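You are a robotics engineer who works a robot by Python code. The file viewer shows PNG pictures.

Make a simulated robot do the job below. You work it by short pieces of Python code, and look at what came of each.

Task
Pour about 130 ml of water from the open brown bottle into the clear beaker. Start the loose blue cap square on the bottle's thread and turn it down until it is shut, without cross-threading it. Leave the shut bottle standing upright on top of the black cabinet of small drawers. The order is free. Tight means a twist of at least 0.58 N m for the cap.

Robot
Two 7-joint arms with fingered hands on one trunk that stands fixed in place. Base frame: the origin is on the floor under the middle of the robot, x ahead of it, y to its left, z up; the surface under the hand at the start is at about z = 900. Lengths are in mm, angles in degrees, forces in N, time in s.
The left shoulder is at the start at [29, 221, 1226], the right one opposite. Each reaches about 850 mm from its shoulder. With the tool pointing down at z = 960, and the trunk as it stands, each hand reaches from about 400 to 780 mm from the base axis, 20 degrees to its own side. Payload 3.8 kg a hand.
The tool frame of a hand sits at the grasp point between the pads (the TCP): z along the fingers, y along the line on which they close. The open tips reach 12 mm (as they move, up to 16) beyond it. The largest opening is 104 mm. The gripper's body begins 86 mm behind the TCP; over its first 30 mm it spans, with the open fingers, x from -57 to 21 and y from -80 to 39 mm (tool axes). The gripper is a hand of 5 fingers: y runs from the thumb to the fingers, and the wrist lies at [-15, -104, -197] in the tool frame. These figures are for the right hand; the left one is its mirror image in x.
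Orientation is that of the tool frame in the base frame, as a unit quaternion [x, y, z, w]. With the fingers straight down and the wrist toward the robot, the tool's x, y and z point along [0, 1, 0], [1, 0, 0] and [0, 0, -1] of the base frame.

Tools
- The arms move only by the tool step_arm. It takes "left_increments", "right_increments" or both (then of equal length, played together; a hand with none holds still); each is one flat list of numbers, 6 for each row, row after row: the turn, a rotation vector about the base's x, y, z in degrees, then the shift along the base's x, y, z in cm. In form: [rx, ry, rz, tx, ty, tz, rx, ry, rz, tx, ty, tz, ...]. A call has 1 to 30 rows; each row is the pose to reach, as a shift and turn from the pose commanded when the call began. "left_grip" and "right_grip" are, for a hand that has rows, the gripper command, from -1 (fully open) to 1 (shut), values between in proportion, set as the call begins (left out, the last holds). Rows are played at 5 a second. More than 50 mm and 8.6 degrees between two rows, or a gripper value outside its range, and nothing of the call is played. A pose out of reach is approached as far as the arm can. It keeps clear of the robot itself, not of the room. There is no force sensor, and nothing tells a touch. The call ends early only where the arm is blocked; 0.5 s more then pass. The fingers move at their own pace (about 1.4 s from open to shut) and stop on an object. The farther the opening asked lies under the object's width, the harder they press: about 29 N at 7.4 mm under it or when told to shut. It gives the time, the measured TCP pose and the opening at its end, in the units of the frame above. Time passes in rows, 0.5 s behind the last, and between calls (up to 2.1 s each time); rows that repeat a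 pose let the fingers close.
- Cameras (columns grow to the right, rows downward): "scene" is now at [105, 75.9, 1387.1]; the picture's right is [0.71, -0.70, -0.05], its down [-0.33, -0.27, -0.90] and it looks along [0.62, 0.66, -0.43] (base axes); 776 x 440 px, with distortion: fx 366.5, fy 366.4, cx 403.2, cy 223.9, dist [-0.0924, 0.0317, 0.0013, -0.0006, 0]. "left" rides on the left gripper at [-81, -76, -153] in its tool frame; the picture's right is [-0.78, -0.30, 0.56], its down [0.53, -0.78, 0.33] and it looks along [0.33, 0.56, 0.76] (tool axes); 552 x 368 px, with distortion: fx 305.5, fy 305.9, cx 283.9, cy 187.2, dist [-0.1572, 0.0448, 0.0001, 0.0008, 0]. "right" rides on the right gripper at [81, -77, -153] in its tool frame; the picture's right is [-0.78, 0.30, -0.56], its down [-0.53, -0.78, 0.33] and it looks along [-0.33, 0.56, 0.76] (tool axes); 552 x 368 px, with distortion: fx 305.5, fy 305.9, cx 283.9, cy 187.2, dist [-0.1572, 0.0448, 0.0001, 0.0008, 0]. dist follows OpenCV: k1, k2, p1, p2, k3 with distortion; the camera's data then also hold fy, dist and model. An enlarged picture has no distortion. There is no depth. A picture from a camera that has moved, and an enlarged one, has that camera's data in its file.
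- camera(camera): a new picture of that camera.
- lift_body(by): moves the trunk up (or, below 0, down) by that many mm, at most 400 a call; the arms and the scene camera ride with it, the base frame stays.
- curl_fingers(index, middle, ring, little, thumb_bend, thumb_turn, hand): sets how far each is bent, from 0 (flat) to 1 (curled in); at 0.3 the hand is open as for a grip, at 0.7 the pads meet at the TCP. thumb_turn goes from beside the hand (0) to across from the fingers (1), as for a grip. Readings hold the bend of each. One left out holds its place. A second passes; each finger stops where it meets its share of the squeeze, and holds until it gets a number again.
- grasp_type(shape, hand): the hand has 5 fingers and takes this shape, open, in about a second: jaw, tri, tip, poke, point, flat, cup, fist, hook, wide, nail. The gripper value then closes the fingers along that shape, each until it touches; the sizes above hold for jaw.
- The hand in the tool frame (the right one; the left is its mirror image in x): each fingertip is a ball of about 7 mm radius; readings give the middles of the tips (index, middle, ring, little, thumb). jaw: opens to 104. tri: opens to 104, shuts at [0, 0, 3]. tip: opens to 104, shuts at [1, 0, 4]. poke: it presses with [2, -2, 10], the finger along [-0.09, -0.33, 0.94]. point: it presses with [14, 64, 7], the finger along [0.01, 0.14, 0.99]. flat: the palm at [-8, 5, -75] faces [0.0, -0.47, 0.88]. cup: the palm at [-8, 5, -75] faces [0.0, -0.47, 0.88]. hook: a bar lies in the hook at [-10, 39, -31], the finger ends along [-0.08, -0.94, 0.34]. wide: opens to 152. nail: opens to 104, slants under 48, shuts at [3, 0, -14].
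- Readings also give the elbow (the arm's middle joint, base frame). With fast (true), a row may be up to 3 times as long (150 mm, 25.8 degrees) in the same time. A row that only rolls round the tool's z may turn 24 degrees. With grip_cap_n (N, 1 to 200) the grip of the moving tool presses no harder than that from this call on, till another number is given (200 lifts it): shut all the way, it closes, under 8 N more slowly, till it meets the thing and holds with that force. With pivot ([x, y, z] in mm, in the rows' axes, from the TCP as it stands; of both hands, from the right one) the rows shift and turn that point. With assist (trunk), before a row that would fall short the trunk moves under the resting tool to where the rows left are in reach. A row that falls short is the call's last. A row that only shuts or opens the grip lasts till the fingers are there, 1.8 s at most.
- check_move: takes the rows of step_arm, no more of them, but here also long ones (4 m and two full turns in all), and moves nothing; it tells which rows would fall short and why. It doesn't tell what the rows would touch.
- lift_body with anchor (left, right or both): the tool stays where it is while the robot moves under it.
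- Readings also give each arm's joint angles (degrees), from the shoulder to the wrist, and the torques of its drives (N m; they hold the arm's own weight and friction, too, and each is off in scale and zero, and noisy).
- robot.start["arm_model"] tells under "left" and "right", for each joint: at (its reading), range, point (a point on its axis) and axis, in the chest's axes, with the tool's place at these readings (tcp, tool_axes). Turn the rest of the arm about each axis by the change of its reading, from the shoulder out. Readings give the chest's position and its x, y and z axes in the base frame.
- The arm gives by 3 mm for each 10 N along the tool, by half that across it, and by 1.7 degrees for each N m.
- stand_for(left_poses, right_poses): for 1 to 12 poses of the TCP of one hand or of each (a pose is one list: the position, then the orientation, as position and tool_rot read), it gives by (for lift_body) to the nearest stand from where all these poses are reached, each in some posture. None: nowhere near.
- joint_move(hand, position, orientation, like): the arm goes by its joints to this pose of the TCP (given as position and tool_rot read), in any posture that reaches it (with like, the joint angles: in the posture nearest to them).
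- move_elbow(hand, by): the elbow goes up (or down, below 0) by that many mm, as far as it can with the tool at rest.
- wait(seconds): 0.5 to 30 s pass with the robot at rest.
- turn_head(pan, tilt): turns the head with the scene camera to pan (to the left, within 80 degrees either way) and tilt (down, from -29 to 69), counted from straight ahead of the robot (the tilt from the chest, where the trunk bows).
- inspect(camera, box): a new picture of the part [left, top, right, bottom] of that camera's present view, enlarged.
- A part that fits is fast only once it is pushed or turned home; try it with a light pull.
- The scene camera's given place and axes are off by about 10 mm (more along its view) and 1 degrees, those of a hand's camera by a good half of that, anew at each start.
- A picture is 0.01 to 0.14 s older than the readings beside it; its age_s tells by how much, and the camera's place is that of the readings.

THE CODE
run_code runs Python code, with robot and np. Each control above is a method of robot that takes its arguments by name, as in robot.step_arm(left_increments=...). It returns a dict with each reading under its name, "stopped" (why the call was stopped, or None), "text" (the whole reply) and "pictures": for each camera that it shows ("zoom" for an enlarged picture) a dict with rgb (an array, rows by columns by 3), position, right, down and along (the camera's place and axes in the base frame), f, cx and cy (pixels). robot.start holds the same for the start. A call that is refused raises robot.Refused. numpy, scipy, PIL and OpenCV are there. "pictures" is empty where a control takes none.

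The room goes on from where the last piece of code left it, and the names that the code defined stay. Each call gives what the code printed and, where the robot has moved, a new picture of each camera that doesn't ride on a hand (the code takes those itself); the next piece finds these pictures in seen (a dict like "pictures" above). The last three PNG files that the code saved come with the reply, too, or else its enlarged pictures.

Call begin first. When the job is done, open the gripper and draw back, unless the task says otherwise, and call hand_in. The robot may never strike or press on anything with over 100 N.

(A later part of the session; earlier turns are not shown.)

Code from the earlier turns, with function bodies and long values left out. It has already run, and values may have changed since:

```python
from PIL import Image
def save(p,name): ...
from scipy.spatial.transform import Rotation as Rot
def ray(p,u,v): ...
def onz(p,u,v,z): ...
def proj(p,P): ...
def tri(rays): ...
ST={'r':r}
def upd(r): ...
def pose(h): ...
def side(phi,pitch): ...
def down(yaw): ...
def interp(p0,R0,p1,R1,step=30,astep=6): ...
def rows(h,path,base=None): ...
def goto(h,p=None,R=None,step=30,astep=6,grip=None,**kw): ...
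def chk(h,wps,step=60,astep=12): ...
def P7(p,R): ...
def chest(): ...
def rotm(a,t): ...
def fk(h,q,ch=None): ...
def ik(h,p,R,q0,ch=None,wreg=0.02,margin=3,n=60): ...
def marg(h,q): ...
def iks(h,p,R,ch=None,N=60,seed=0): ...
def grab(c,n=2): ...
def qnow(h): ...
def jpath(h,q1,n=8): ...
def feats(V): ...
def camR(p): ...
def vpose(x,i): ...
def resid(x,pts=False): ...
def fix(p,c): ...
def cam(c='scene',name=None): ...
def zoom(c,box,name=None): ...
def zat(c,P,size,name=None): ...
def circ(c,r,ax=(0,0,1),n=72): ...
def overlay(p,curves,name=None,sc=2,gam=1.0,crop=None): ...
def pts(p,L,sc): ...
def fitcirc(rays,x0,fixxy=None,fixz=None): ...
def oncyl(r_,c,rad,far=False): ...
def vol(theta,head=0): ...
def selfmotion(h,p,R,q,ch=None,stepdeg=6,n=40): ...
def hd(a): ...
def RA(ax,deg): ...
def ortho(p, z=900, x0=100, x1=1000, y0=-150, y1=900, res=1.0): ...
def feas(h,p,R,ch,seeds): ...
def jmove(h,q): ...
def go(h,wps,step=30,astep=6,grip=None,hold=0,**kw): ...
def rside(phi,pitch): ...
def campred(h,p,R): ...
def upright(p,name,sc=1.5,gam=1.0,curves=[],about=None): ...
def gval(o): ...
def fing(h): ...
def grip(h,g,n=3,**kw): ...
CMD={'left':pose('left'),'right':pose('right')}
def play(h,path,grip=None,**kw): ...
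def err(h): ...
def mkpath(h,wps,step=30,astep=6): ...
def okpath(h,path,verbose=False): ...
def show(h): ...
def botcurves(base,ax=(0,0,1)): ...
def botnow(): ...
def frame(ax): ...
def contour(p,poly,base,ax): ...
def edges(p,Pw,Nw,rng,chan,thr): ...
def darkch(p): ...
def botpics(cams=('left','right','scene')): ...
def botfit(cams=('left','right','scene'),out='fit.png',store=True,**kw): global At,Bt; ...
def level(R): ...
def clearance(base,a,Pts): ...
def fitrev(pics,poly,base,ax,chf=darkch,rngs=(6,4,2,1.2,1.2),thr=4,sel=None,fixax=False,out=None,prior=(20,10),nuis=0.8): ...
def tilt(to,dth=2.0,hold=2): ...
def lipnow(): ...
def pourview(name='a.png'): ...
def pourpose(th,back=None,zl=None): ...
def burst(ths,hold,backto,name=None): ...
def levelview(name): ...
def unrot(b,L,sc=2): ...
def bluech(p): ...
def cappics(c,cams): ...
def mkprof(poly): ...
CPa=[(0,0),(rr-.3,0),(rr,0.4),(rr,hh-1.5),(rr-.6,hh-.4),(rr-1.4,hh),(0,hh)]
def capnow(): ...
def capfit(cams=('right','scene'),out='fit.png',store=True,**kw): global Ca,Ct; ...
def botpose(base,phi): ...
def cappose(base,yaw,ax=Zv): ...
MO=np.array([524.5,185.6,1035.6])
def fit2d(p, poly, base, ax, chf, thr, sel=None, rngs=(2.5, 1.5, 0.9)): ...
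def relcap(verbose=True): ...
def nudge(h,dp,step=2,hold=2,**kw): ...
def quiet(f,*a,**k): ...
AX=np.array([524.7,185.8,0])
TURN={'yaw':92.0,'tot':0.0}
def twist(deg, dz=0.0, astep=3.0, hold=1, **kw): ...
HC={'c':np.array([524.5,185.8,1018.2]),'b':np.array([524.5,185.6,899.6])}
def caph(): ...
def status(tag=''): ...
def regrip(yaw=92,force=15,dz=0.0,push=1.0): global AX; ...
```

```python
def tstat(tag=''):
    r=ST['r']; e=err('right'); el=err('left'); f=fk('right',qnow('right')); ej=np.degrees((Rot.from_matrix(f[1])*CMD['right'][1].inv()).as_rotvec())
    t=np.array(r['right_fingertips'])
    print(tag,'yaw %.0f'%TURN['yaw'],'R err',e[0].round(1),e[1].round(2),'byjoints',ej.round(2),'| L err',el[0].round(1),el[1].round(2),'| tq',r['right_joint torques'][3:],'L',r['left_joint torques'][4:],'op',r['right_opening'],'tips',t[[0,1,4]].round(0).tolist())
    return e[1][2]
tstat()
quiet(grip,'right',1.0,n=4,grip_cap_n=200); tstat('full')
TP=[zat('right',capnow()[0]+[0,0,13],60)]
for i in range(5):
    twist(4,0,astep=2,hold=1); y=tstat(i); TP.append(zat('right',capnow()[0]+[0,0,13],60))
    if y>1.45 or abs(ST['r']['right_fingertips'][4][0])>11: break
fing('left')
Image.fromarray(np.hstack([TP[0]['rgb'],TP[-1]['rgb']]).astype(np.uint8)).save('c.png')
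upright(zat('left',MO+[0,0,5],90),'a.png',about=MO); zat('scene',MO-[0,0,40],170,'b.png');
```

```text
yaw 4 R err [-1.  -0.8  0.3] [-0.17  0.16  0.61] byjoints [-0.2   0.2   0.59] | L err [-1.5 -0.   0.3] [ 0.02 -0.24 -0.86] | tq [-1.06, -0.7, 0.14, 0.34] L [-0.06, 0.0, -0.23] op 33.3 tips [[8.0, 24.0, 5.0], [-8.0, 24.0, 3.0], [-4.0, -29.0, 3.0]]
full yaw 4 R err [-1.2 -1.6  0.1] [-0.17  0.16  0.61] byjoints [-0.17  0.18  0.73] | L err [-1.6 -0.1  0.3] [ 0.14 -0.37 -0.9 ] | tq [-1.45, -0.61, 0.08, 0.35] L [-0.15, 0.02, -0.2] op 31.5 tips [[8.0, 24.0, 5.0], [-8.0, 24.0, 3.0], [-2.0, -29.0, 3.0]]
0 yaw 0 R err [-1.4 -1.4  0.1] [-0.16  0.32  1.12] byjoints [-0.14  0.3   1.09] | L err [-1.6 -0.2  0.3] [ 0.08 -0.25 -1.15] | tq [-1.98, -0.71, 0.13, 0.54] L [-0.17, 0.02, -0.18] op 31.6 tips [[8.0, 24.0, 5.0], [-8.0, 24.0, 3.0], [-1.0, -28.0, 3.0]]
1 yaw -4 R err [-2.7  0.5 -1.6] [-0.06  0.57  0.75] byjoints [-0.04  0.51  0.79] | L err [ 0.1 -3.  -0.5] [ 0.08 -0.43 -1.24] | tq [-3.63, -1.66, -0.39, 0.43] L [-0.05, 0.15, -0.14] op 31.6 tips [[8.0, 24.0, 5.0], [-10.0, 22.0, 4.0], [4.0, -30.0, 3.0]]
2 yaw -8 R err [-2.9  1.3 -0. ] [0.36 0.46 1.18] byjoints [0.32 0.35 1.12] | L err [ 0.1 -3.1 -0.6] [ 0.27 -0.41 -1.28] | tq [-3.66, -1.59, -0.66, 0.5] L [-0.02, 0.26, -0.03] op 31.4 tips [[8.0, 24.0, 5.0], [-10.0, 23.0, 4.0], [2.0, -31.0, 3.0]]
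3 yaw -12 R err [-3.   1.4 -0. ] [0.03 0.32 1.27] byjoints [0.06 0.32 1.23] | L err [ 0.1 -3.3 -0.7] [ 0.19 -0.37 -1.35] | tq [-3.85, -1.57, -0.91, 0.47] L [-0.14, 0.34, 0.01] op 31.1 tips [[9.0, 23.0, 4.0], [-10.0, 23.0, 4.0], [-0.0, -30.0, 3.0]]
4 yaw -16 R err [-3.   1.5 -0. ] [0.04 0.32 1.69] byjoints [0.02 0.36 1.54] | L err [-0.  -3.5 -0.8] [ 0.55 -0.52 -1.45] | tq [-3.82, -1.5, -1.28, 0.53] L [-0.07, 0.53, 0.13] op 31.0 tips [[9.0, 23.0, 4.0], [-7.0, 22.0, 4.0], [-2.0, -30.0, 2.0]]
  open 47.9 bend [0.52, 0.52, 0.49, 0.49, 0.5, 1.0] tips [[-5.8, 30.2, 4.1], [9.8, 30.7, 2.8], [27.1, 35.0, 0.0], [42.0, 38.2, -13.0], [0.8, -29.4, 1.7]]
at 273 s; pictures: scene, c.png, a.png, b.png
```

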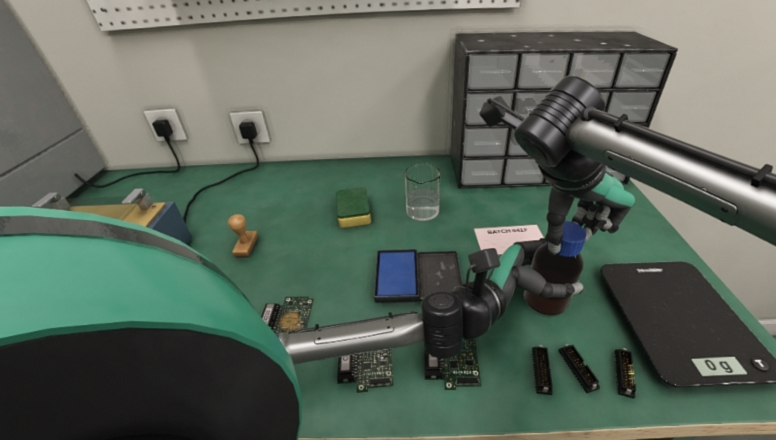

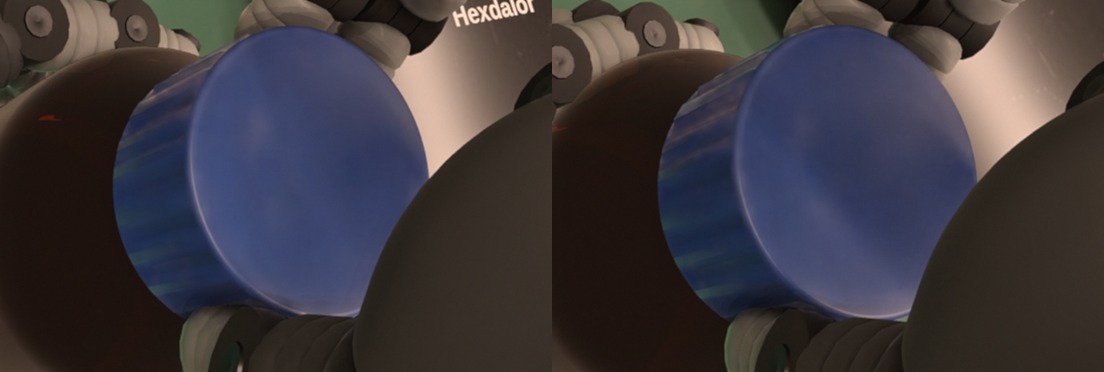

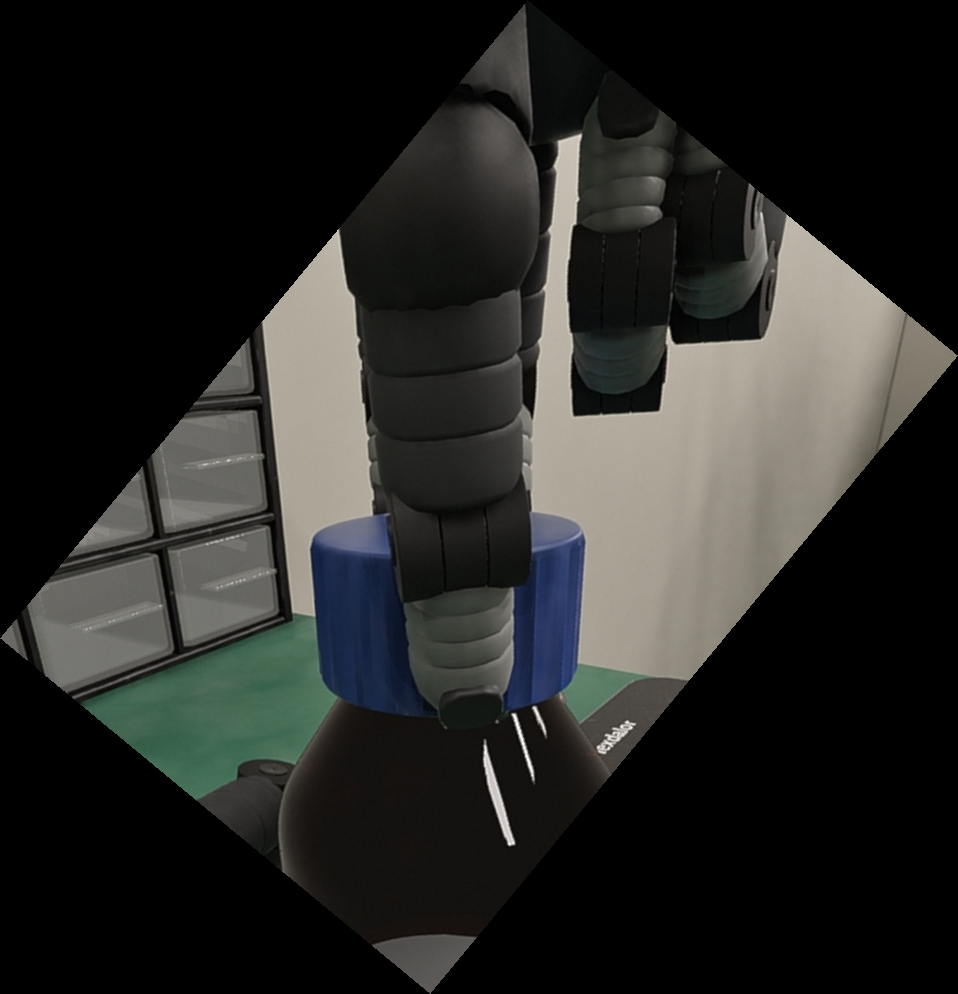

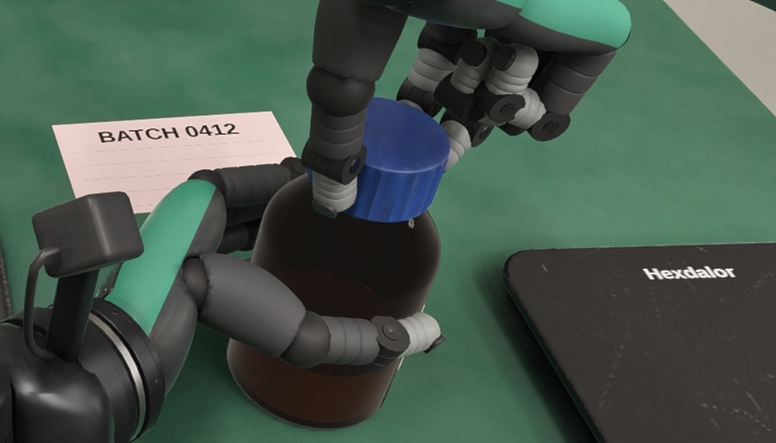

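```python
def sample(n=5):
    out={'left':[],'right':[]}
    for _ in range(n):
        r=upd(robot.wait(seconds=0.5))
        for h in out: out[h].append(r[h+'_joint torques'])
    return {h:np.mean(v,0) for h,v in out.items()}
def wrench(h,dt,P):
    pp,RR,P_,A_=fk(h,qnow(h)); J=np.r_[np.cross(A_,(P-P_)/1000).T,A_.T]; W=1/np.array([.6,.6,.4,.4,.1,.1,.04])
    A=J.T*W[:,None]; x=np.linalg.lstsq(A,dt*W,rcond=None)[0]; sd=np.sqrt(np.diag(np.linalg.inv(A.T@A))); print(' ',h,'F',x[:3].round(1),'M',x[3:].round(2),'sd Mz %.2f'%sd[5],'res',(dt-J.T@x).round(2)); return x
s1=sample(); tstat('loaded'); cb,ca=status()
# ease the side load and twist a little before opening
quiet(grip,'right',gval(66),n=5); s0=sample(); tstat('free')
for h in ('right','left'): wrench(h,s1[h]-s0[h],cb+[0,0,13])
fing('left')
cb,ca=status('open'); b,a=botfit(out='fit.png')
```

```text
loaded yaw -16 R err [-3.   1.5  0.1] [0.04 0.32 1.69] byjoints [0.07 0.41 1.62] | L err [ 0.1 -3.4 -1. ] [ 0.66 -0.65 -1.65] | tq [-3.55, -1.42, -1.15, 0.5] L [0.01, 0.52, 0.14] op 31.2 tips [[9.0, 23.0, 4.0], [-7.0, 22.0, 4.0], [-1.0, -30.0, 4.0]]
 yaw -16 cmdz 1030.0 H 114.94 dy 3.08 err [-3.   1.5  0.1] [0.  0.3 1.7] cap [ 521.8  191.5 1014.3] tilt [ 0.1 -0.3] op 31.2 tq [14.02, 4.6, 3.98, -3.55, -1.42, -1.15, 0.5] L [0.01, 0.52, 0.14]
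free yaw -16 R err [-0.9 -1.3 -1.2] [-0.3   0.2   0.06] byjoints [-0.29  0.17  0.09] | L err [ 0.8 -1.6  0.6] [ 0.37 -0.58 -0.31] | tq [-0.91, -0.72, -0.01, 0.02] L [-0.06, -0.01, -0.11] op 65.0 tips [[9.0, 39.0, 4.0], [-8.0, 40.0, 3.0], [0.0, -41.0, 4.0]]
  right F [ 4.8 -1.9 -3.5] M [-0.43  0.1  -0.91] sd Mz 0.39 res [-0.26  0.01  0.16 -0.   -0.01 -0.01 -0.  ]
  left F [-4.   1.2  0.3] M [-0.14 -0.02  0.61] sd Mz 0.33 res [-0.05 -0.08  0.04 -0.    0.   -0.   -0.  ]
  open 47.9 bend [0.53, 0.52, 0.5, 0.5, 0.5, 1.0] tips [[-6.5, 30.5, 3.0], [10.7, 31.8, 3.5], [28.2, 33.7, 0.2], [42.2, 36.5, -12.9], [-1.2, -30.0, 2.2]]
open yaw -16 cmdz 1030.0 H 114.77 dy 5.61 err [-0.9 -1.3 -1.2] [-0.3  0.2  0.1] cap [ 520.4  192.7 1015.1] tilt [1.2 0.9] op 65.0 tq [15.17, 0.72, 5.97, -0.91, -0.72, -0.01, 0.02] L [-0.06, -0.01, -0.11]
  fit n=93 inl=57 med=0.21 sd [0.65 0.52 0.68 0.21 0.46] off [[-0.0, 0.2, -0.0], [0.1, 0.0, 0.2], [-0.1, -0.2, -0.2]]
  base [523.41 183.47 902.14] mouth [ 525.71  185.15 1038.11] axis deg [0.97 0.71] tilt 1.2 | in tool [63.87 -3.13 -2.31] [  2.56 -10.18]
at 281 s; pictures: scene, fit.png
```

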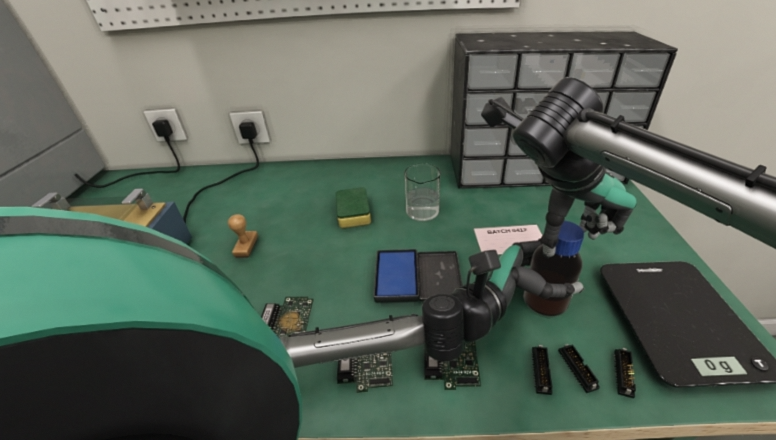

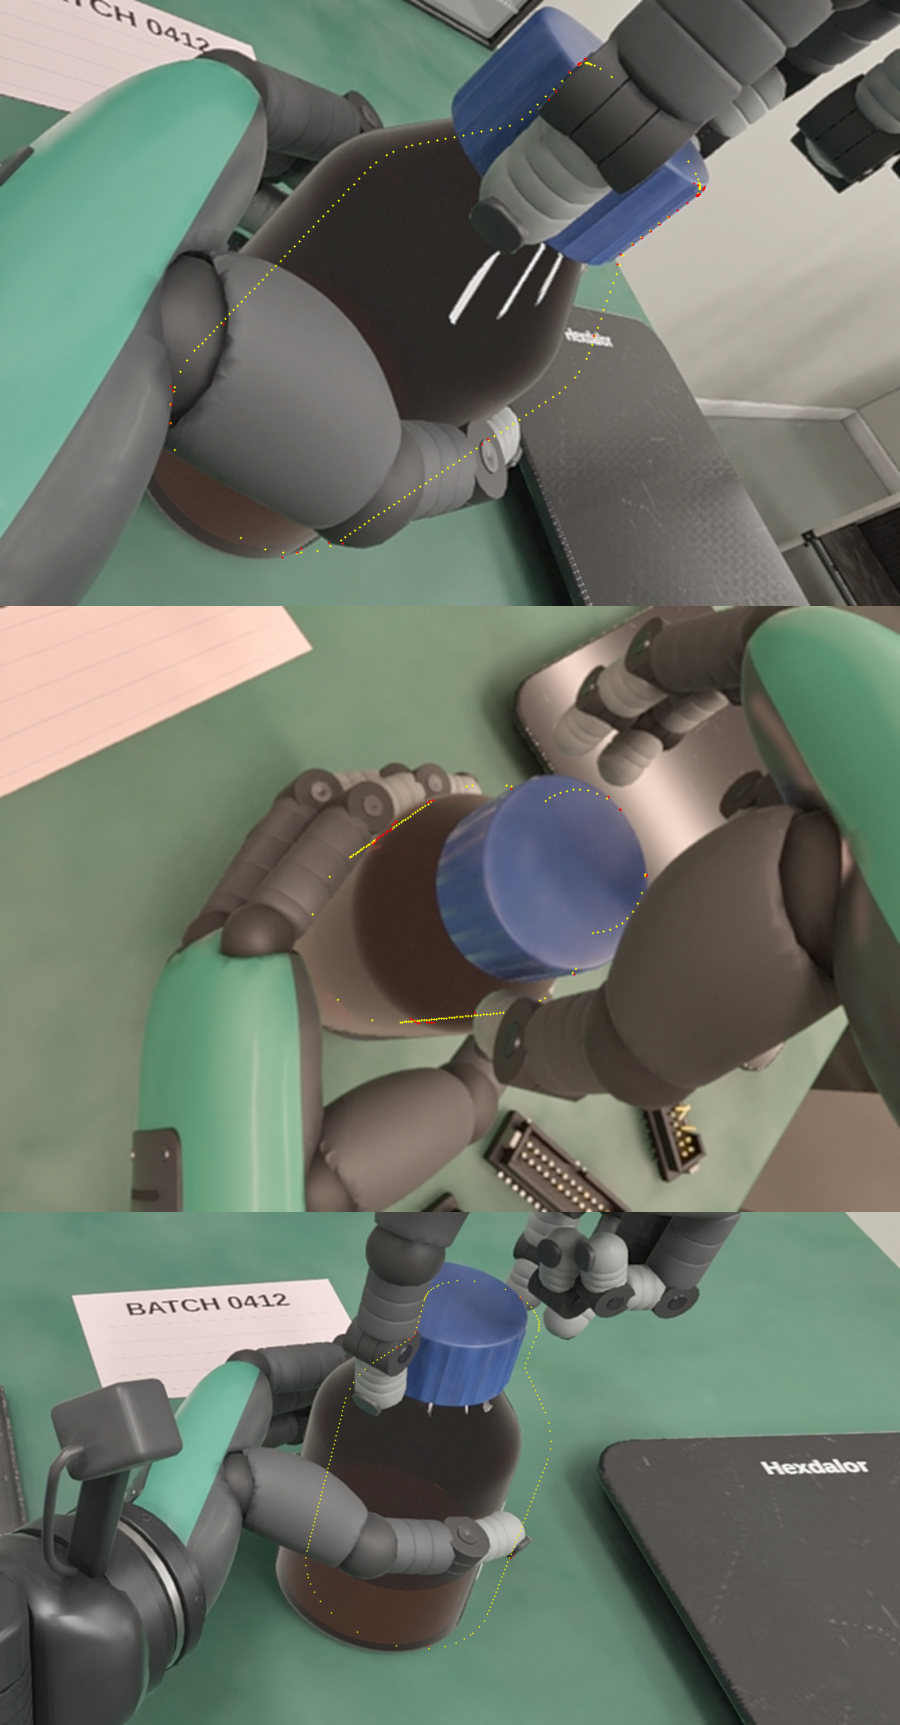

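```python
_,_=None,None
p,R=pose('left'); Bt=R.inv().apply(cb-115*ca-p); At=R.inv().apply(ca)
selbody=lambda k,P,N,Pw,E:P[:,2]<108
AX=np.array([cb[0],cb[1],0])
p0,R0=CMD['right']; path=[]
for y in np.linspace(-16,70,14):
    R=down(y); path.append((np.array([AX[0],AX[1],1031.0])-R.apply([-0.3,-1.0,0]),R))
path=[(p0+(path[0][0]-p0)*0.5,R0)]+path
assert okpath('right',path); play('right',path+[path[-1]]*2); TURN['yaw']=70
b,a=botfit(out='fit.png',sel=selbody); HC['b']=np.r_[b[:2],899.6]
p,R=pose('right'); Ct=R.inv().apply(b+115*a-p); Ca=R.inv().apply(a)
cb,ca=capfit(cams=('left','right','scene'),out=None); print('cap along bottle axis',(cb-b)@a,'rel tilt',np.degrees(ca-a)[:2]); tstat()
```

```text
fit n=174 inl=129 med=0.18 sd [0.59 0.48 0.69 0.22 0.39] off [[0.1, -0.3, 0.0], [0.0, -0.1, -0.0], [-0.2, 0.5, 0.0]]
  base [517.52 189.16 899.04] mouth [ 519.47  193.03 1034.97] axis deg [0.82 1.63] tilt 1.8 | in tool [67.07 -2.37 -8.54] [  2.92 -10.92]
  fit n=609 inl=608 med=0.12 sd [0.52 0.47 0.52 0.27 0.46] off [[1.0, -0.6, 0.2], [-0.8, -0.1, 0.2], [-0.2, 0.7, -0.3]]
  cap base [ 519.83  191.74 1014.48] axis deg [0.41 0.59] tilt 0.7 | in tool [-0.1  -0.87 14.92] [-0.3   0.72]
cap along bottle axis 115.48415853379053 rel tilt [-0.41 -1.04]
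 yaw 70 R err [-0.5 -1.2 -1.6] [-0.02 -0.11  0.3 ] byjoints [-0.01 -0.16  0.23] | L err [-0.8 -1.1 -0.5] [ 0.25 -0.45 -0.27] | tq [0.9, 0.17, 0.7, -0.03] L [-0.14, 0.07, -0.15] op 65.0 tips [[9.0, 39.0, 4.0], [-9.0, 40.0, 5.0], [0.0, -41.0, 4.0]]
at 284 s; pictures: scene, fit.png
```

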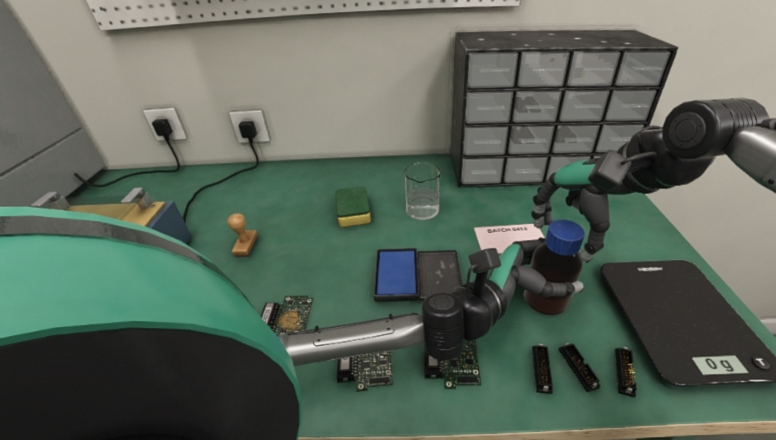

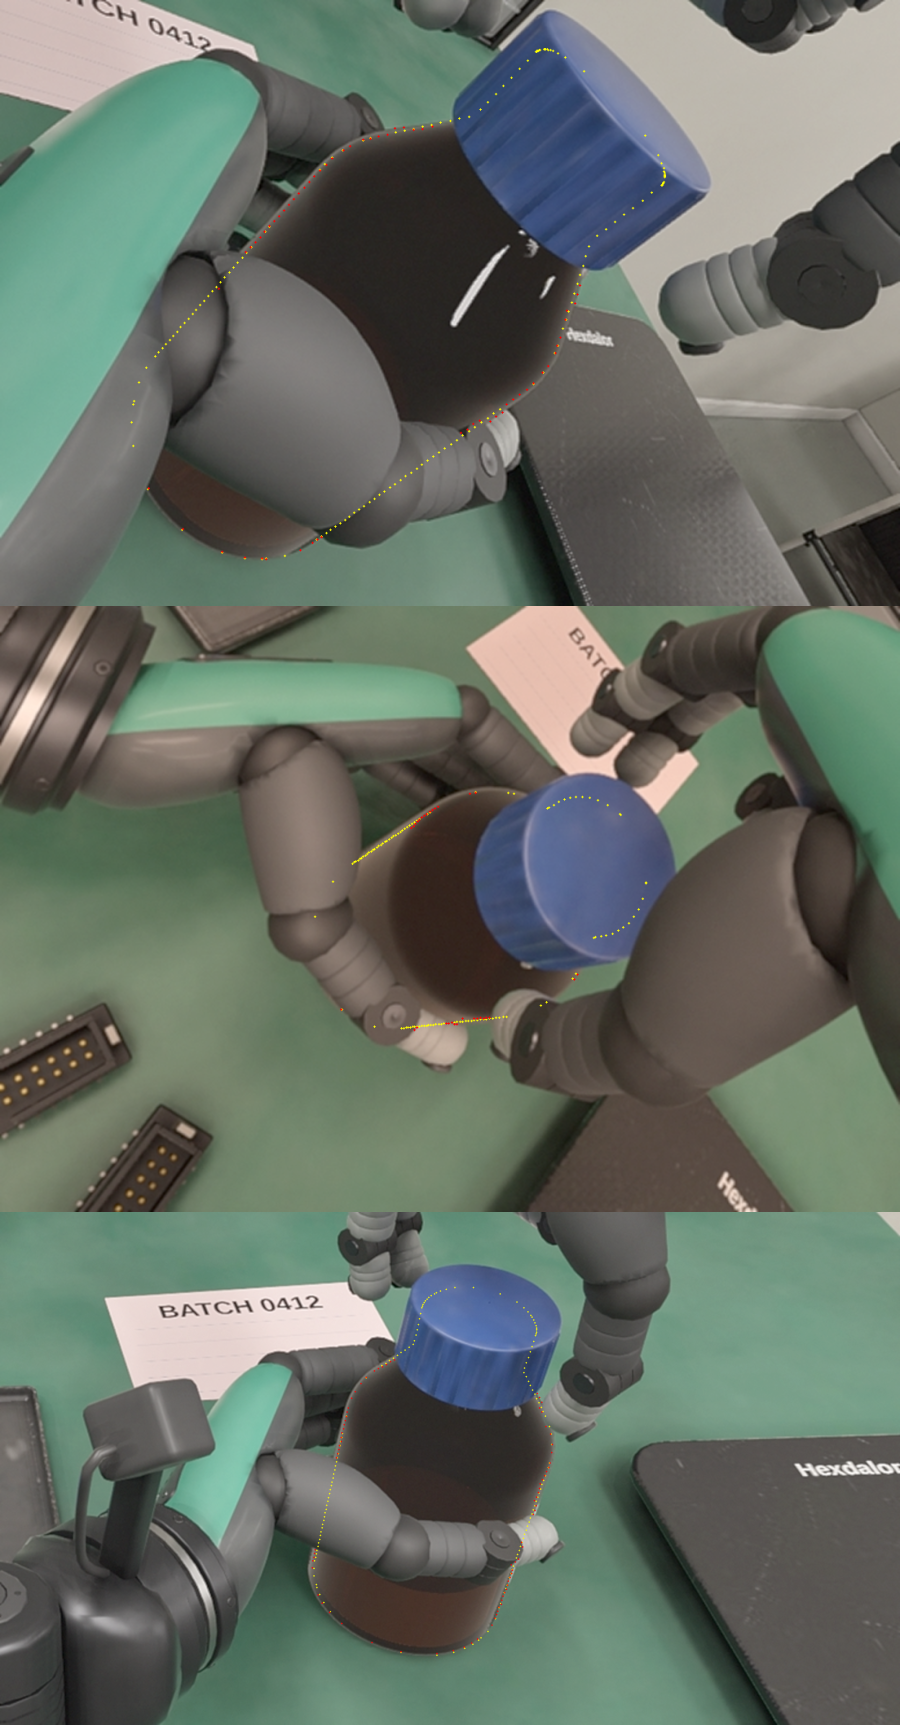

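```python
c=cb+13*ca; AX=np.array([c[0],c[1],0]); R=down(70)
go('right',[(np.array([AX[0],AX[1],1031.5])-R.apply([-0.3,-1.0,0]),R)],step=1,hold=2)
s0=sample(3); tstat('free'); y0=err('right')[1][2]
quiet(grip,'right',1.0,n=7,grip_cap_n=6); quiet(grip,'right',1.0,n=5,grip_cap_n=200); tstat('gripped')
ZP=[zat('scene',c-[0,0,35],130)]
for i in range(9):
    twist(3.5,0,astep=1.75,hold=1); y=tstat(i)
    e=err('right')[0]-np.array([-0.5,-0.7,0]); e[2]=0
    if np.linalg.norm(e)>1.8:
        AX=AX+0.7*e; quiet(nudge,'right',0.7*e,hold=1); y=tstat(' recentred')
    if y-y0>1.7 or ST['r']['right_joint torques'][6]-s0['right'][6]>0.72 or abs(ST['r']['right_fingertips'][4][0])>11: break
s1=sample(3); tstat('held')
for h in ('right','left'): wrench(h,s1[h]-s0[h],c)
print(s1['right']-s0['right'],s1['left']-s0['left']); fing('left')
ZP.append(zat('scene',c-[0,0,35],130)); save(ZP[0],'a.png'); save(ZP[1],'b.png')
```

```text
right t 285.0 p [ 518.1  192.1 1030.7] err [-1.9 -0.8 -0.8] [ 0.2 -0.2  0.2] open 65.0 
   q [88.9, -0.8, -80.5, 62.8, 86.0, -59.4, -8.6] elb [317.5, -187.8, 1196.9] tq [16.72, -0.71, 7.14, 0.84, 0.18, 0.75, -0.02]
free yaw 70 R err [-1.8 -0.7 -0.9] [ 0.11 -0.02  0.19] byjoints [-0.05 -0.16  0.1 ] | L err [-0.6 -1.1 -0.5] [ 0.22 -0.52 -0.3 ] | tq [0.94, 0.13, 0.75, -0.01] L [-0.09, 0.05, -0.12] op 65.0 tips [[9.0, 39.0, 4.0], [-9.0, 40.0, 5.0], [0.0, -41.0, 4.0]]
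gripped yaw 70 R err [-1.7 -0.8 -1.1] [ 0.11 -0.02  0.19] byjoints [-0.05 -0.15  0.1 ] | L err [-0.7 -1.1 -0.3] [ 0.36 -0.41 -0.23] | tq [0.99, 0.15, 0.78, 0.01] L [-0.02, 0.14, -0.12] op 34.3 tips [[10.0, 25.0, 4.0], [-7.0, 26.0, 4.0], [1.0, -27.0, 3.0]]
0 yaw 66 R err [-2.  -0.9 -1.2] [-0.02 -0.11  0.07] byjoints [-0.09 -0.02  0.11] | L err [-0.8 -1.2 -0.3] [ 0.35 -0.4  -0.37] | tq [0.6, 0.01, 0.75, -0.02] L [-0.03, 0.06, -0.13] op 33.6 tips [[10.0, 25.0, 4.0], [-7.0, 26.0, 4.0], [-1.0, -27.0, 3.0]]
1 yaw 63 R err [-2.3 -0.3 -1.1] [-0.11  0.03  0.29] byjoints [-0.18 -0.05  0.19] | L err [-0.8 -1.1 -0.5] [ 0.07 -0.19 -0.52] | tq [-0.85, -0.43, 0.88, 0.16] L [-0.1, 0.13, -0.19] op 32.8 tips [[10.0, 25.0, 4.0], [-7.0, 26.0, 4.0], [-3.0, -27.0, 3.0]]
 recentred yaw 63 R err [-0.8 -0.5 -1.2] [-0.11  0.03  0.4 ] byjoints [-0.05  0.07  0.2 ] | L err [-1.2 -1.3 -0.5] [ 0.25 -0.34 -0.8 ] | tq [-0.17, -0.01, 0.67, 0.18] L [-0.23, 0.17, -0.08] op 32.7 tips [[10.0, 25.0, 4.0], [-7.0, 26.0, 4.0], [-2.0, -28.0, 4.0]]
2 yaw 60 R err [-1.3  0.3 -1. ] [0.03 0.11 1.07] byjoints [0.05 0.03 1.09] | L err [-1.2 -1.2 -0.5] [ 0.08 -0.43 -1.24] | tq [-0.38, -0.26, 0.77, 0.35] L [-0.12, 0.18, -0.13] op 32.0 tips [[9.0, 23.0, 3.0], [-9.0, 26.0, 4.0], [-3.0, -27.0, 4.0]]
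3 yaw 56 R err [-0.9  0.1 -1.1] [ 0.19 -0.18  1.12] byjoints [ 0.14 -0.06  1.29] | L err [-1.3 -1.5 -0.5] [ 0.15 -0.44 -1.53] | tq [-1.31, -0.3, 0.37, 0.47] L [-0.18, 0.46, 0.0] op 32.0 tips [[8.0, 26.0, 4.0], [-9.0, 26.0, 4.0], [-4.0, -27.0, 2.0]]
4 yaw 52 R err [-1.2 -1.1 -0.5] [-0.03  0.25  1.61] byjoints [-0.05  0.17  1.63] | L err [-1.3 -1.3 -0.5] [ 0.13 -0.43 -1.68] | tq [-1.49, -0.53, 0.41, 0.58] L [-0.1, 0.44, -0.11] op 32.0 tips [[9.0, 24.0, 4.0], [-9.0, 26.0, 4.0], [-4.0, -27.0, 3.0]]
5 yaw 49 R err [-1.6 -1.4 -0.6] [-0.08 -0.21  1.59] byjoints [ 0.07 -0.21  1.62] | L err [-0.9 -1.4 -1.1] [ 0.19 -0.44 -1.97] | tq [-1.4, -0.53, 0.24, 0.66] L [-0.05, 0.58, -0.07] op 32.0 tips [[9.0, 24.0, 4.0], [-9.0, 26.0, 4.0], [-4.0, -27.0, 3.0]]
6 yaw 46 R err [-1.  -1.6 -0.5] [0.04 0.11 1.43] byjoints [0.16 0.1  1.44] | L err [-0.9 -1.5 -0.9] [ 0.19 -0.44 -1.97] | tq [-1.36, -0.46, 0.32, 0.66] L [-0.09, 0.76, -0.11] op 31.9 tips [[9.0, 24.0, 4.0], [-9.0, 26.0, 4.0], [-6.0, -27.0, 2.0]]
7 yaw 42 R err [-0.8 -0.4 -1. ] [ 0.06 -0.15  1.59] byjoints [ 0.06 -0.14  1.61] | L err [-0.8 -1.7 -0.9] [ 0.19 -0.44 -1.97] | tq [-1.5, -0.8, 0.15, 0.69] L [-0.02, 0.86, -0.09] op 31.3 tips [[9.0, 24.0, 4.0], [-9.0, 26.0, 4.0], [-6.0, -27.0, 1.0]]
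8 yaw 38 R err [-0.8 -0.1 -1. ] [0.15 0.05 1.55] byjoints [0.19 0.   1.5 ] | L err [-0.8 -1.6 -0.9] [ 0.11 -0.4  -2.04] | tq [-1.86, -0.77, 0.1, 0.74] L [-0.11, 0.79, -0.06] op 31.2 tips [[9.0, 24.0, 4.0], [-9.0, 26.0, 4.0], [-7.0, -27.0, 2.0]]
held yaw 38 R err [-0.6 -0.2 -1. ] [0.15 0.05 1.55] byjoints [0.2  0.03 1.46] | L err [-0.8 -1.6 -0.9] [ 0.19 -0.44 -1.97] | tq [-1.85, -0.74, 0.2, 0.68] L [-0.12, 0.83, -0.07] op 31.2 tips [[9.0, 24.0, 4.0], [-8.0, 26.0, 4.0], [-7.0, -27.0, 2.0]]
  right F [5.3 1.8 2.4] M [-0.81  0.47 -1.08] sd Mz 0.13 res [-1.04 -0.01  0.58 -0.   -0.03 -0.02 -0.  ]
  left F [-1.  -0.4  0.5] M [0.08 0.29 0.91] sd Mz 0.32 res [-0.06 -0.09  0.04 -0.    0.   -0.   -0.  ]
[ 0.7   2.39  1.09 -2.75 -0.87 -0.54  0.67] [-0.29 -0.14  0.34 -0.32  0.03  0.79  0.05]
  open 47.6 bend [0.53, 0.53, 0.51, 0.49, 0.5, 1.0] tips [[-6.2, 30.2, 3.8], [10.6, 29.5, 2.7], [26.2, 33.1, 0.1], [41.7, 36.4, -11.5], [-0.4, -30.8, 2.1]]
at 301 s; pictures: scene, a.png, b.png
```

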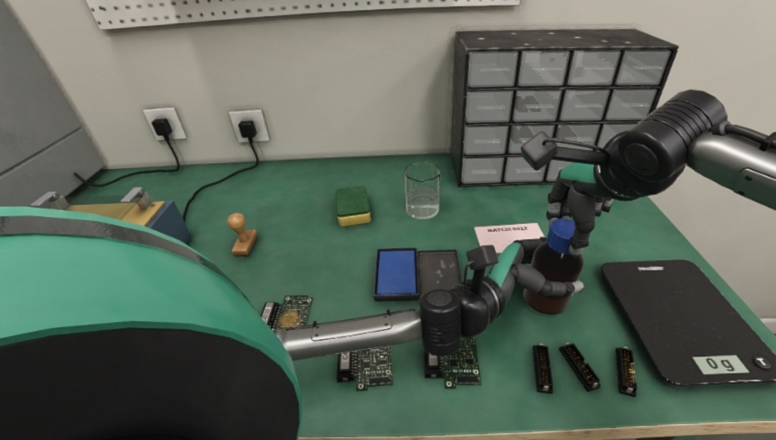

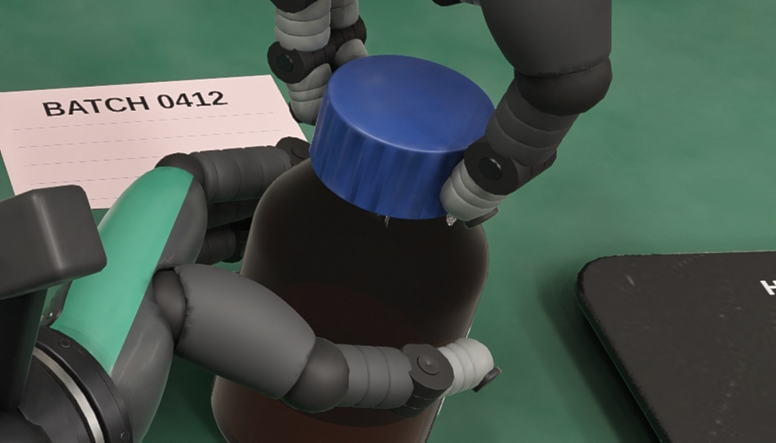

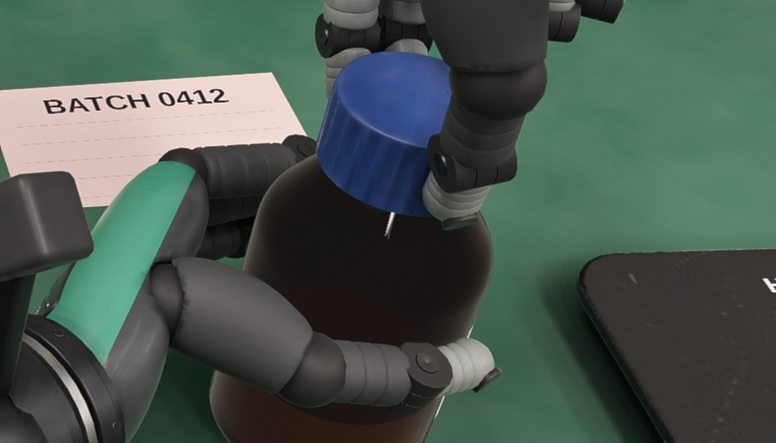

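```python
grip('right',gval(72),n=5); tstat('free')
go('right',[(CMD['right'][0]+[0,0,55],None)],step=12)
go('right',[((540,60,1130),down(55))],step=25,astep=5,hold=2)
b,a=botfit(out=None,sel=selbody)
pics=[zat(k,b+128*a,70) for k in ('left','right','scene')]
cb,ca=fitrev(pics,CPa,b+115*a,a,chf=bluech,thr=3,rngs=(3,2,1.2,0.8)); print('cap along axis',(cb-b)@a,'lateral',cb-b-((cb-b)@a)*a,'rel tilt',np.degrees(ca-a)[:2])
upright(zat('left',b+100*a,110),'a.png',about=b+100*a,gam=0.8); upright(zat('right',b+80*a,150),'b.png',about=b+100*a,gam=0.8); zat('scene',b+80*a,170,'c.png');
```

```text
open 72.2 bend [0.42, 0.43, 0.95, 0.96, 0.42, 0.99] tips [[9.3, 43.2, 4.2], [-8.6, 43.1, 4.3], [-25.1, -6.9, -54.4], [-36.6, -8.0, -62.3], [0.1, -44.2, 2.6]]
free yaw 38 R err [ 0.8 -0.6  0. ] [ 0.1  -0.05 -0.09] byjoints [ 0.05 -0.04 -0.2 ] | L err [-2.4 -1.  -0.4] [ 0.2  -0.34 -0.36] | tq [-0.54, -0.42, 0.61, -0.01] L [-0.08, 0.21, -0.17] op 72.2 tips [[9.0, 43.0, 4.0], [-9.0, 43.0, 4.0], [0.0, -44.0, 3.0]]
right t 305.2 p [ 519.4  191.7 1085.5] err [ 0.1 -1.3 -1. ] [ 0.1 -0.  -0.1] open 72.2 
   q [99.0, -1.1, -84.9, 71.1, 71.2, -66.0, 37.8] elb [321.4, -187.4, 1248.6] tq [15.46, 0.4, 7.67, -0.61, -0.35, 0.63, -0.04]
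right t 307.1 p [ 539.8   61.3 1129.6] err [-0.2  1.3 -0.4] [-0.2 -0.2 -0. ] open 72.2 
   q [97.9, 20.7, -77.3, 81.4, 87.2, -67.7, 6.4] elb [313.1, -294.9, 1243.9] tq [16.71, -0.12, 7.87, -0.74, -0.08, 0.68, 0.04]
  fit n=184 inl=140 med=0.19 sd [0.58 0.49 0.68 0.2  0.3 ] off [[-0.3, -0.6, -0.2], [0.4, 0.3, 0.1], [-0.1, 0.3, 0.1]]
  base [516.22 189.75 900.04] mouth [ 521.24  193.77 1035.89] axis deg [2.12 1.69] tilt 2.7 | in tool [66.56 -1.43 -8.42] [  3.64 -10.05]
  fit n=633 inl=629 med=0.12 sd [0.52 0.48 0.52 0.26 0.38] off [[0.7, -0.7, -0.4], [0.0, 0.1, 0.8], [-0.8, 0.6, -0.4]]
cap along axis 115.39790018633296 lateral [ 0.05 -0.85  0.02] rel tilt [-0.76 -0.99]
at 307 s; pictures: scene, a.png, b.png, c.png
```

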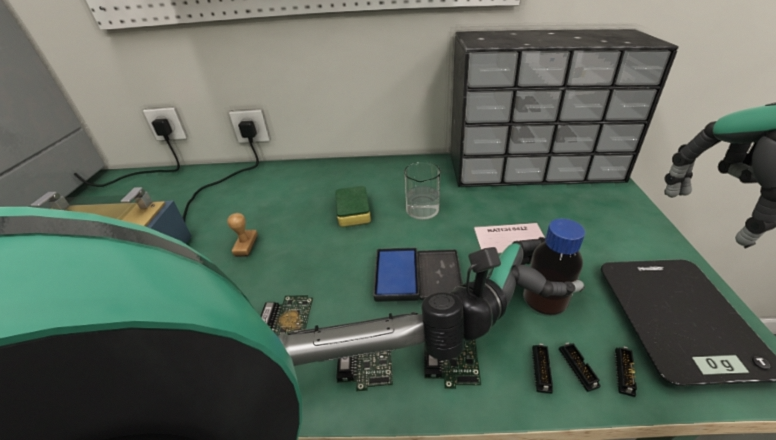

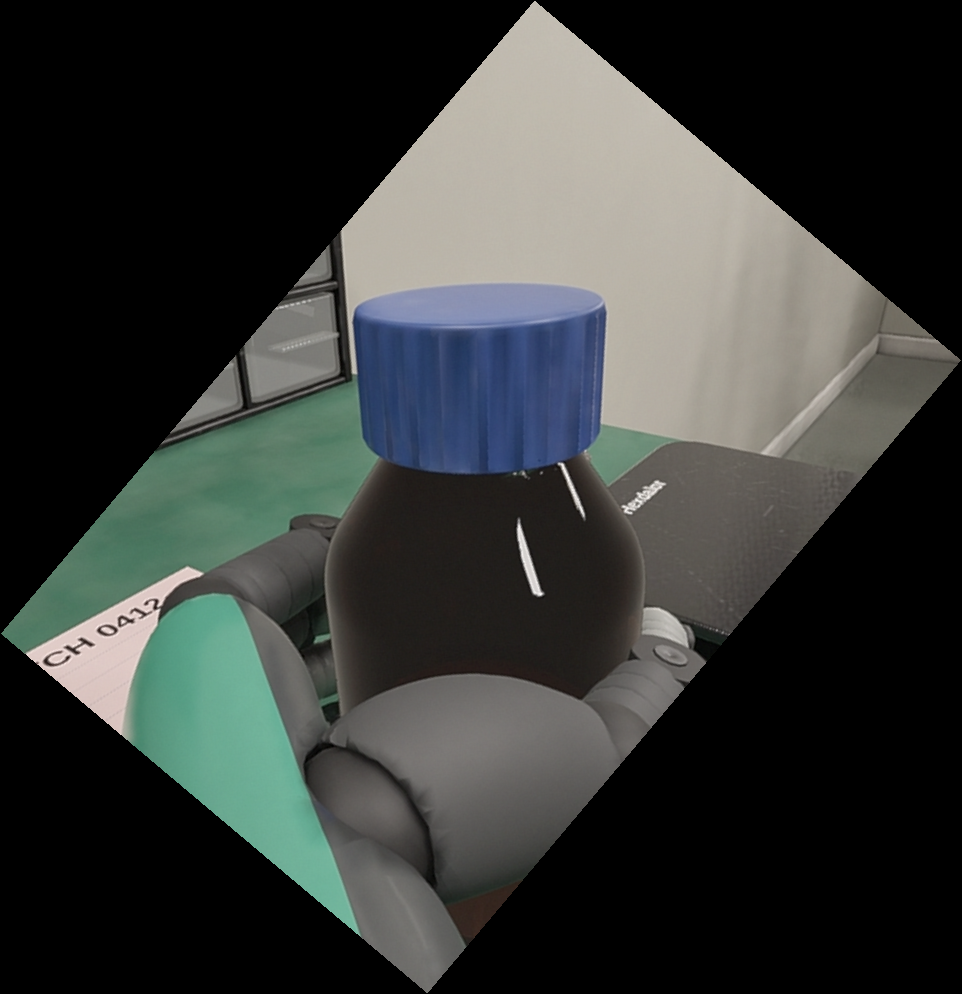

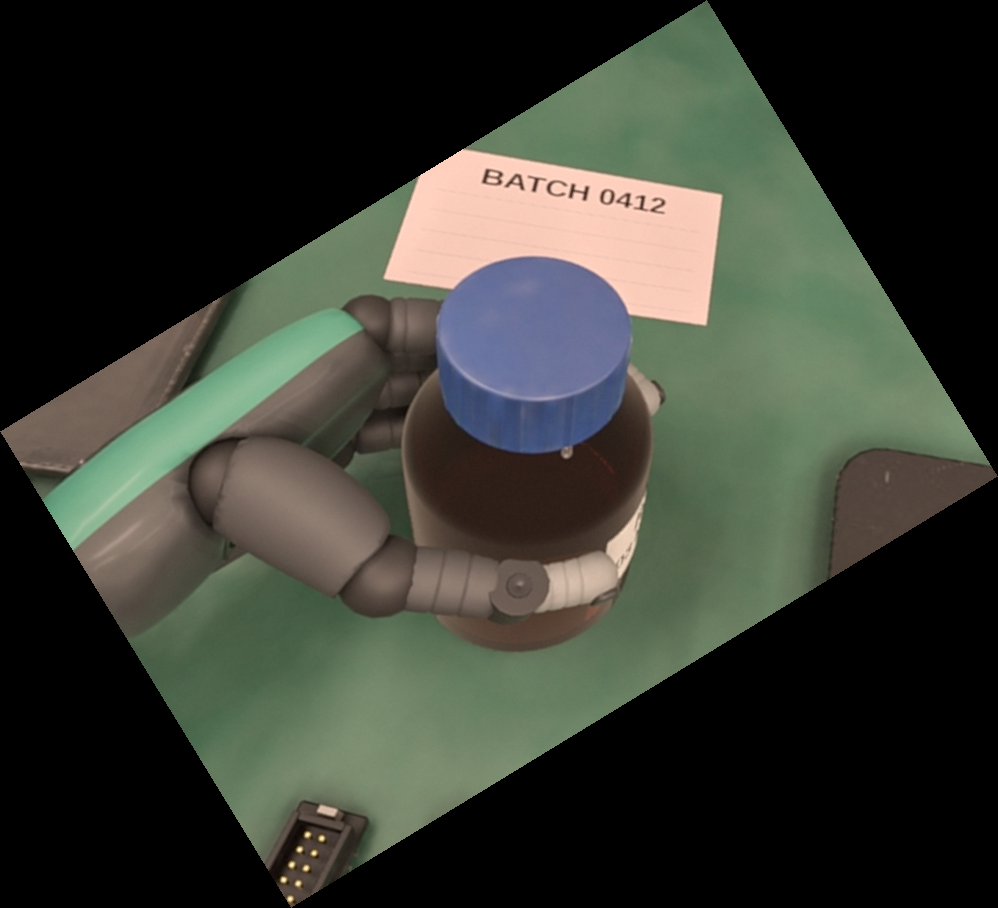

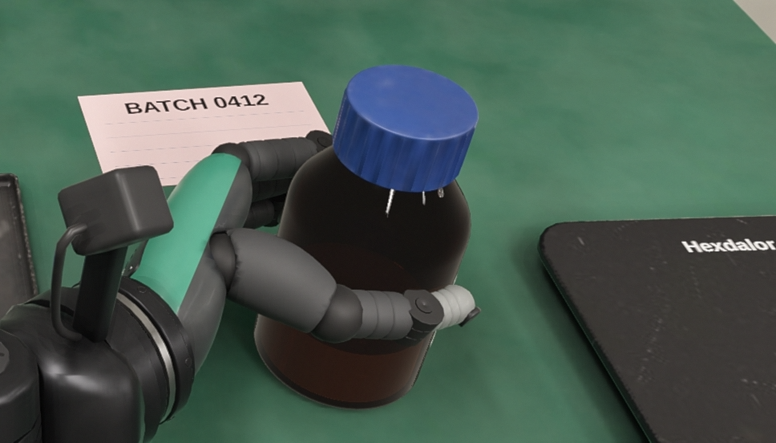

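```python
go('right',[((480,-130,1180),down(30))],step=30,astep=5)
# axis from base and cap together
a2=(cb+13*ca-b); a2/=np.linalg.norm(a2); a2=0.6*a2+0.4*ca; a2/=np.linalg.norm(a2); p,R=pose('left'); At=R.inv().apply(a2); print(np.degrees(a2[:2]))
EU=np.array([0.714,-0.70,0]);EW=np.array([0.70,0.714,0]);FL=np.array([678.5,493.5,1198.0])
TG=FL+72*EU+68*EW; print(TG)
for phi in (15,5,-5,-15):
    wps=[botpose((520,190,960),-45),botpose((560,290,1080),(phi-45)/2),botpose((620,390,1225),phi),botpose(TG+[0,0,27],phi),botpose(TG,phi),(botpose(TG,phi)[0]+[0,0,5]-70*hd(phi),None)]
    path=mkpath('left',wps); print(phi,okpath('left',path))
    q=qnow('left')
    for k,(pp,RR) in enumerate(path):
        q,e=ik('left',pp,RR,q)
        if k%5==0 or k==len(path)-1: print('    ',k,np.round(q),round(e,1),fk('left',q)[2][3].round())
```

```text
right t 308.9 p [ 478.8 -133.  1178.8] err [-1.2 -3.  -1.2] [ 0.  -0.2 -0.1] open 72.2 
   q [104.2, 55.5, -74.0, 111.7, 86.9, -77.4, 28.6] elb [215.5, -445.8, 1257.2] tq [12.24, -1.12, 7.17, -1.99, -0.38, 0.57, 0.02]
[1.78 1.01]
[ 777.51  491.65 1198.  ]
15 True
     0 [  2.  48. -25. 121. 149.  32. -24.] 0.0 [  50.  429. 1011.]
     5 [ 14.  55. -25. 129. 161.  56. -27.] 0.3 [  89.  452. 1046.]
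     10 [ 29.  29. -12. 121. 157.  76. -55.] 0.0 [164. 357. 994.]
     15 [ 56.  24. -16.  98. 145.  88. -58.] 0.0 [ 261.  330. 1071.]
     20 [ 74.  21. -18.  58. 145.  66. -49.] 0.0 [ 299.  316. 1146.]
     25 [ 71.  23. -18.  58. 145.  64. -47.] 0.1 [ 293.  325. 1135.]
     26 [ 66.  25. -16.  67. 147.  68. -50.] 0.0 [ 282.  334. 1115.]
left hand would fall short: row 8, 9, 10, 11 (row 8: joint 5 at its end (1 is at the shoulder); short by 25.0 mm and 3.0 degrees; another posture of the arm reaches the last pose; with assist the robot looks for a place from which the rows are in reach)
left fingertips at the last pose, as now bent (base frame): [[728.0, 513.0, 1274.0], [725.0, 515.0, 1257.0], [718.0, 518.0, 1241.0], [704.0, 521.0, 1229.0], [731.0, 454.0, 1264.0]]
5 False
     0 [  2.  48. -25. 121. 149.  32. -24.] 0.0 [  50.  429. 1011.]
     5 [ 32.  69. -47. 128. 161.  57. -10.] 1.6 [ 108.  485. 1117.]
     10 [ 25.  -3.   8. 123. 157.  60. -90.] 0.0 [164. 207. 955.]
     15 [ 51.  -2.   9. 103. 138.  68. -85.] 0.0 [ 264.  216. 1038.]
     20 [ 69.   7.  12.  65. 137.  51. -74.] 0.0 [ 305.  261. 1118.]
     25 [ 66.   9.  14.  65. 139.  47. -74.] 0.0 [ 299.  272. 1107.]
     26 [ 62.   8.  15.  73. 142.  51. -78.] 0.0 [ 291.  268. 1088.]
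left hand would fall short: row 8, 9, 10, 11, 12, 13, 14, 15, 16, 17, 18, 19, 20, 21, 22, 23, 24, 25, 26, 27 (row 8: joint 5 at its end (1 is at the shoulder); short by 29.0 mm and 3.0 degrees; another posture of the arm reaches the last pose; with assist the robot looks for a place from which the rows are in reach)
left fingertips at the last pose, as now bent (base frame): [[733.0, 522.0, 1274.0], [730.0, 524.0, 1257.0], [724.0, 528.0, 1241.0], [710.0, 533.0, 1229.0], [726.0, 462.0, 1264.0]]
-5 False
     0 [  2.  48. -25. 121. 149.  32. -24.] 0.0 [  50.  429. 1011.]
     5 [ 57.  75. -73. 128. 161.  55.  -1.] 1.0 [ 118.  495. 1161.]
     10 [  30.  -20.   17.  123.  161.   56. -112.] 12.3 [177. 128. 978.]
     15 [  55.  -14.   23.  106.  148.   60. -108.] 0.0 [ 269.  158. 1055.]
     20 [  71.   -1.   29.   69.  148.   43. -100.] 0.0 [ 310.  230. 1123.]
     25 [  69.    3.   31.   67.  153.   40. -103.] 0.0 [ 306.  249. 1116.]
     26 [  66.    2.   31.   75.  156.   44. -106.] 0.0 [ 300.  244. 1100.]
left hand would fall short: row 7, 8, 9, 10, 11, 12, 13, 14, 15, 16, 17, 18, 19, 20, 21, 22, 23, 24, 25, 26, 27 (row 7: joint 5 at its end (1 is at the shoulder); short by 7.0 mm and 1.0 degrees; another posture of the arm reaches the last pose; with assist the robot looks for a place from which the rows are in reach)
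left fingertips at the last pose, as now bent (base frame): [[739.0, 529.0, 1274.0], [737.0, 531.0, 1257.0], [731.0, 537.0, 1241.0], [718.0, 544.0, 1229.0], [722.0, 472.0, 1264.0]]
-15 False
     0 [  2.  48. -25. 121. 149.  32. -24.] 0.0 [  50.  429. 1011.]
     5 [ 51.  76. -67. 128. 161.  51.  -2.] 0.3 [ 110.  496. 1158.]
     10 [ 134.   76. -144.  121.  161.   52.   18.] 36.9 [ 113.  499. 1252.]
     15 [ 141.   73. -144.  106.  161.   45.   21.] 72.6 [ 119.  493. 1276.]
     20 [ 129.   50. -144.   63.  161.   17.   44.] 51.2 [ 211.  431. 1312.]
     25 [ 123.   55. -126.   65.   25.  -27.  168.] 0.0 [ 204.  445. 1291.]
     26 [ 126.   60. -126.   72.   24.  -29.  167.] 0.0 [ 182.  461. 1289.]
at 309 s; pictures: scene
```

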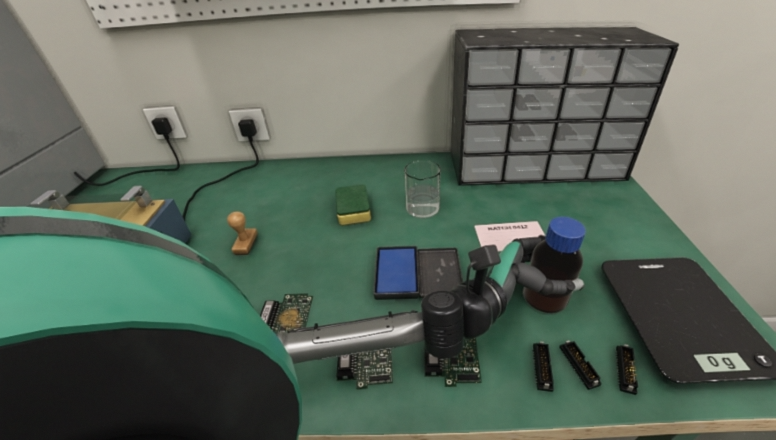

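```python
nudge('left',[0,0,12],step=4,hold=1)
wps=[botpose((522,195,950),-45),botpose((560,260,975),-22),botpose((605,320,1000),0),botpose((630,350,1050),12),botpose((635,365,1140),15),botpose((635,375,1228),15)]
print(okpath('left',mkpath('left',wps+[botpose(TG+[0,0,30],15),botpose(TG,15)])))
for w in wps:
    go('left',[w],step=16,astep=3)
    if ST['r']['left_elbow'][2]<985: print('elbow low'); break
fing('left')
```

```text
left t 309.8 p [533.2 174.3 975.6] err [-0.3 -2.1 -0.4] [-0.  -0.1 -0.2] open 47.9 
   q [1.7, 47.5, -25.1, 119.9, 148.5, 31.8, -23.3] elb [47.4, 426.7, 1010.1] tq [10.8, 5.74, 6.63, 6.44, -0.84, -0.36, -0.11]
True
left t 310.8 p [ 532.3  179.8 1014.7] err [-2.4  0.   0.6] [-0.2  0.  -0.2] open 47.9 
   q [3.5, 51.6, -24.1, 124.0, 152.4, 34.7, -24.5] elb [56.1, 443.7, 1022.9] tq [10.03, 5.91, 7.26, 5.86, -1.06, -0.46, -0.1]
left t 312.9 p [ 576.9  249.8 1038.9] err [-0.7 -1.1 -0.2] [-0.3 -0.2 -0.1] open 47.8 
   q [11.4, 42.3, -23.7, 120.1, 149.7, 56.5, -28.7] elb [85.7, 409.1, 994.6] tq [12.43, 4.91, 6.31, 5.71, -1.53, -0.49, -0.13]
left t 314.9 p [ 624.3  317.4 1062.9] err [-0.4 -0.8 -1.2] [ 0.1 -0.1 -0.2] open 47.8 
   q [24.7, 30.7, -24.2, 106.6, 141.8, 72.4, -31.8] elb [147.0, 360.2, 982.7] tq [15.23, 3.72, 5.56, 6.4, -1.67, -0.64, -0.06]
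elbow low
  open 47.8 bend [0.54, 0.53, 0.51, 0.51, 0.5, 1.0] tips [[-5.2, 28.6, 2.4], [10.9, 30.5, 2.7], [27.4, 31.9, -0.3], [42.2, 34.8, -12.8], [-1.0, -30.9, 2.6]]
at 315 s; pictures: scene
```

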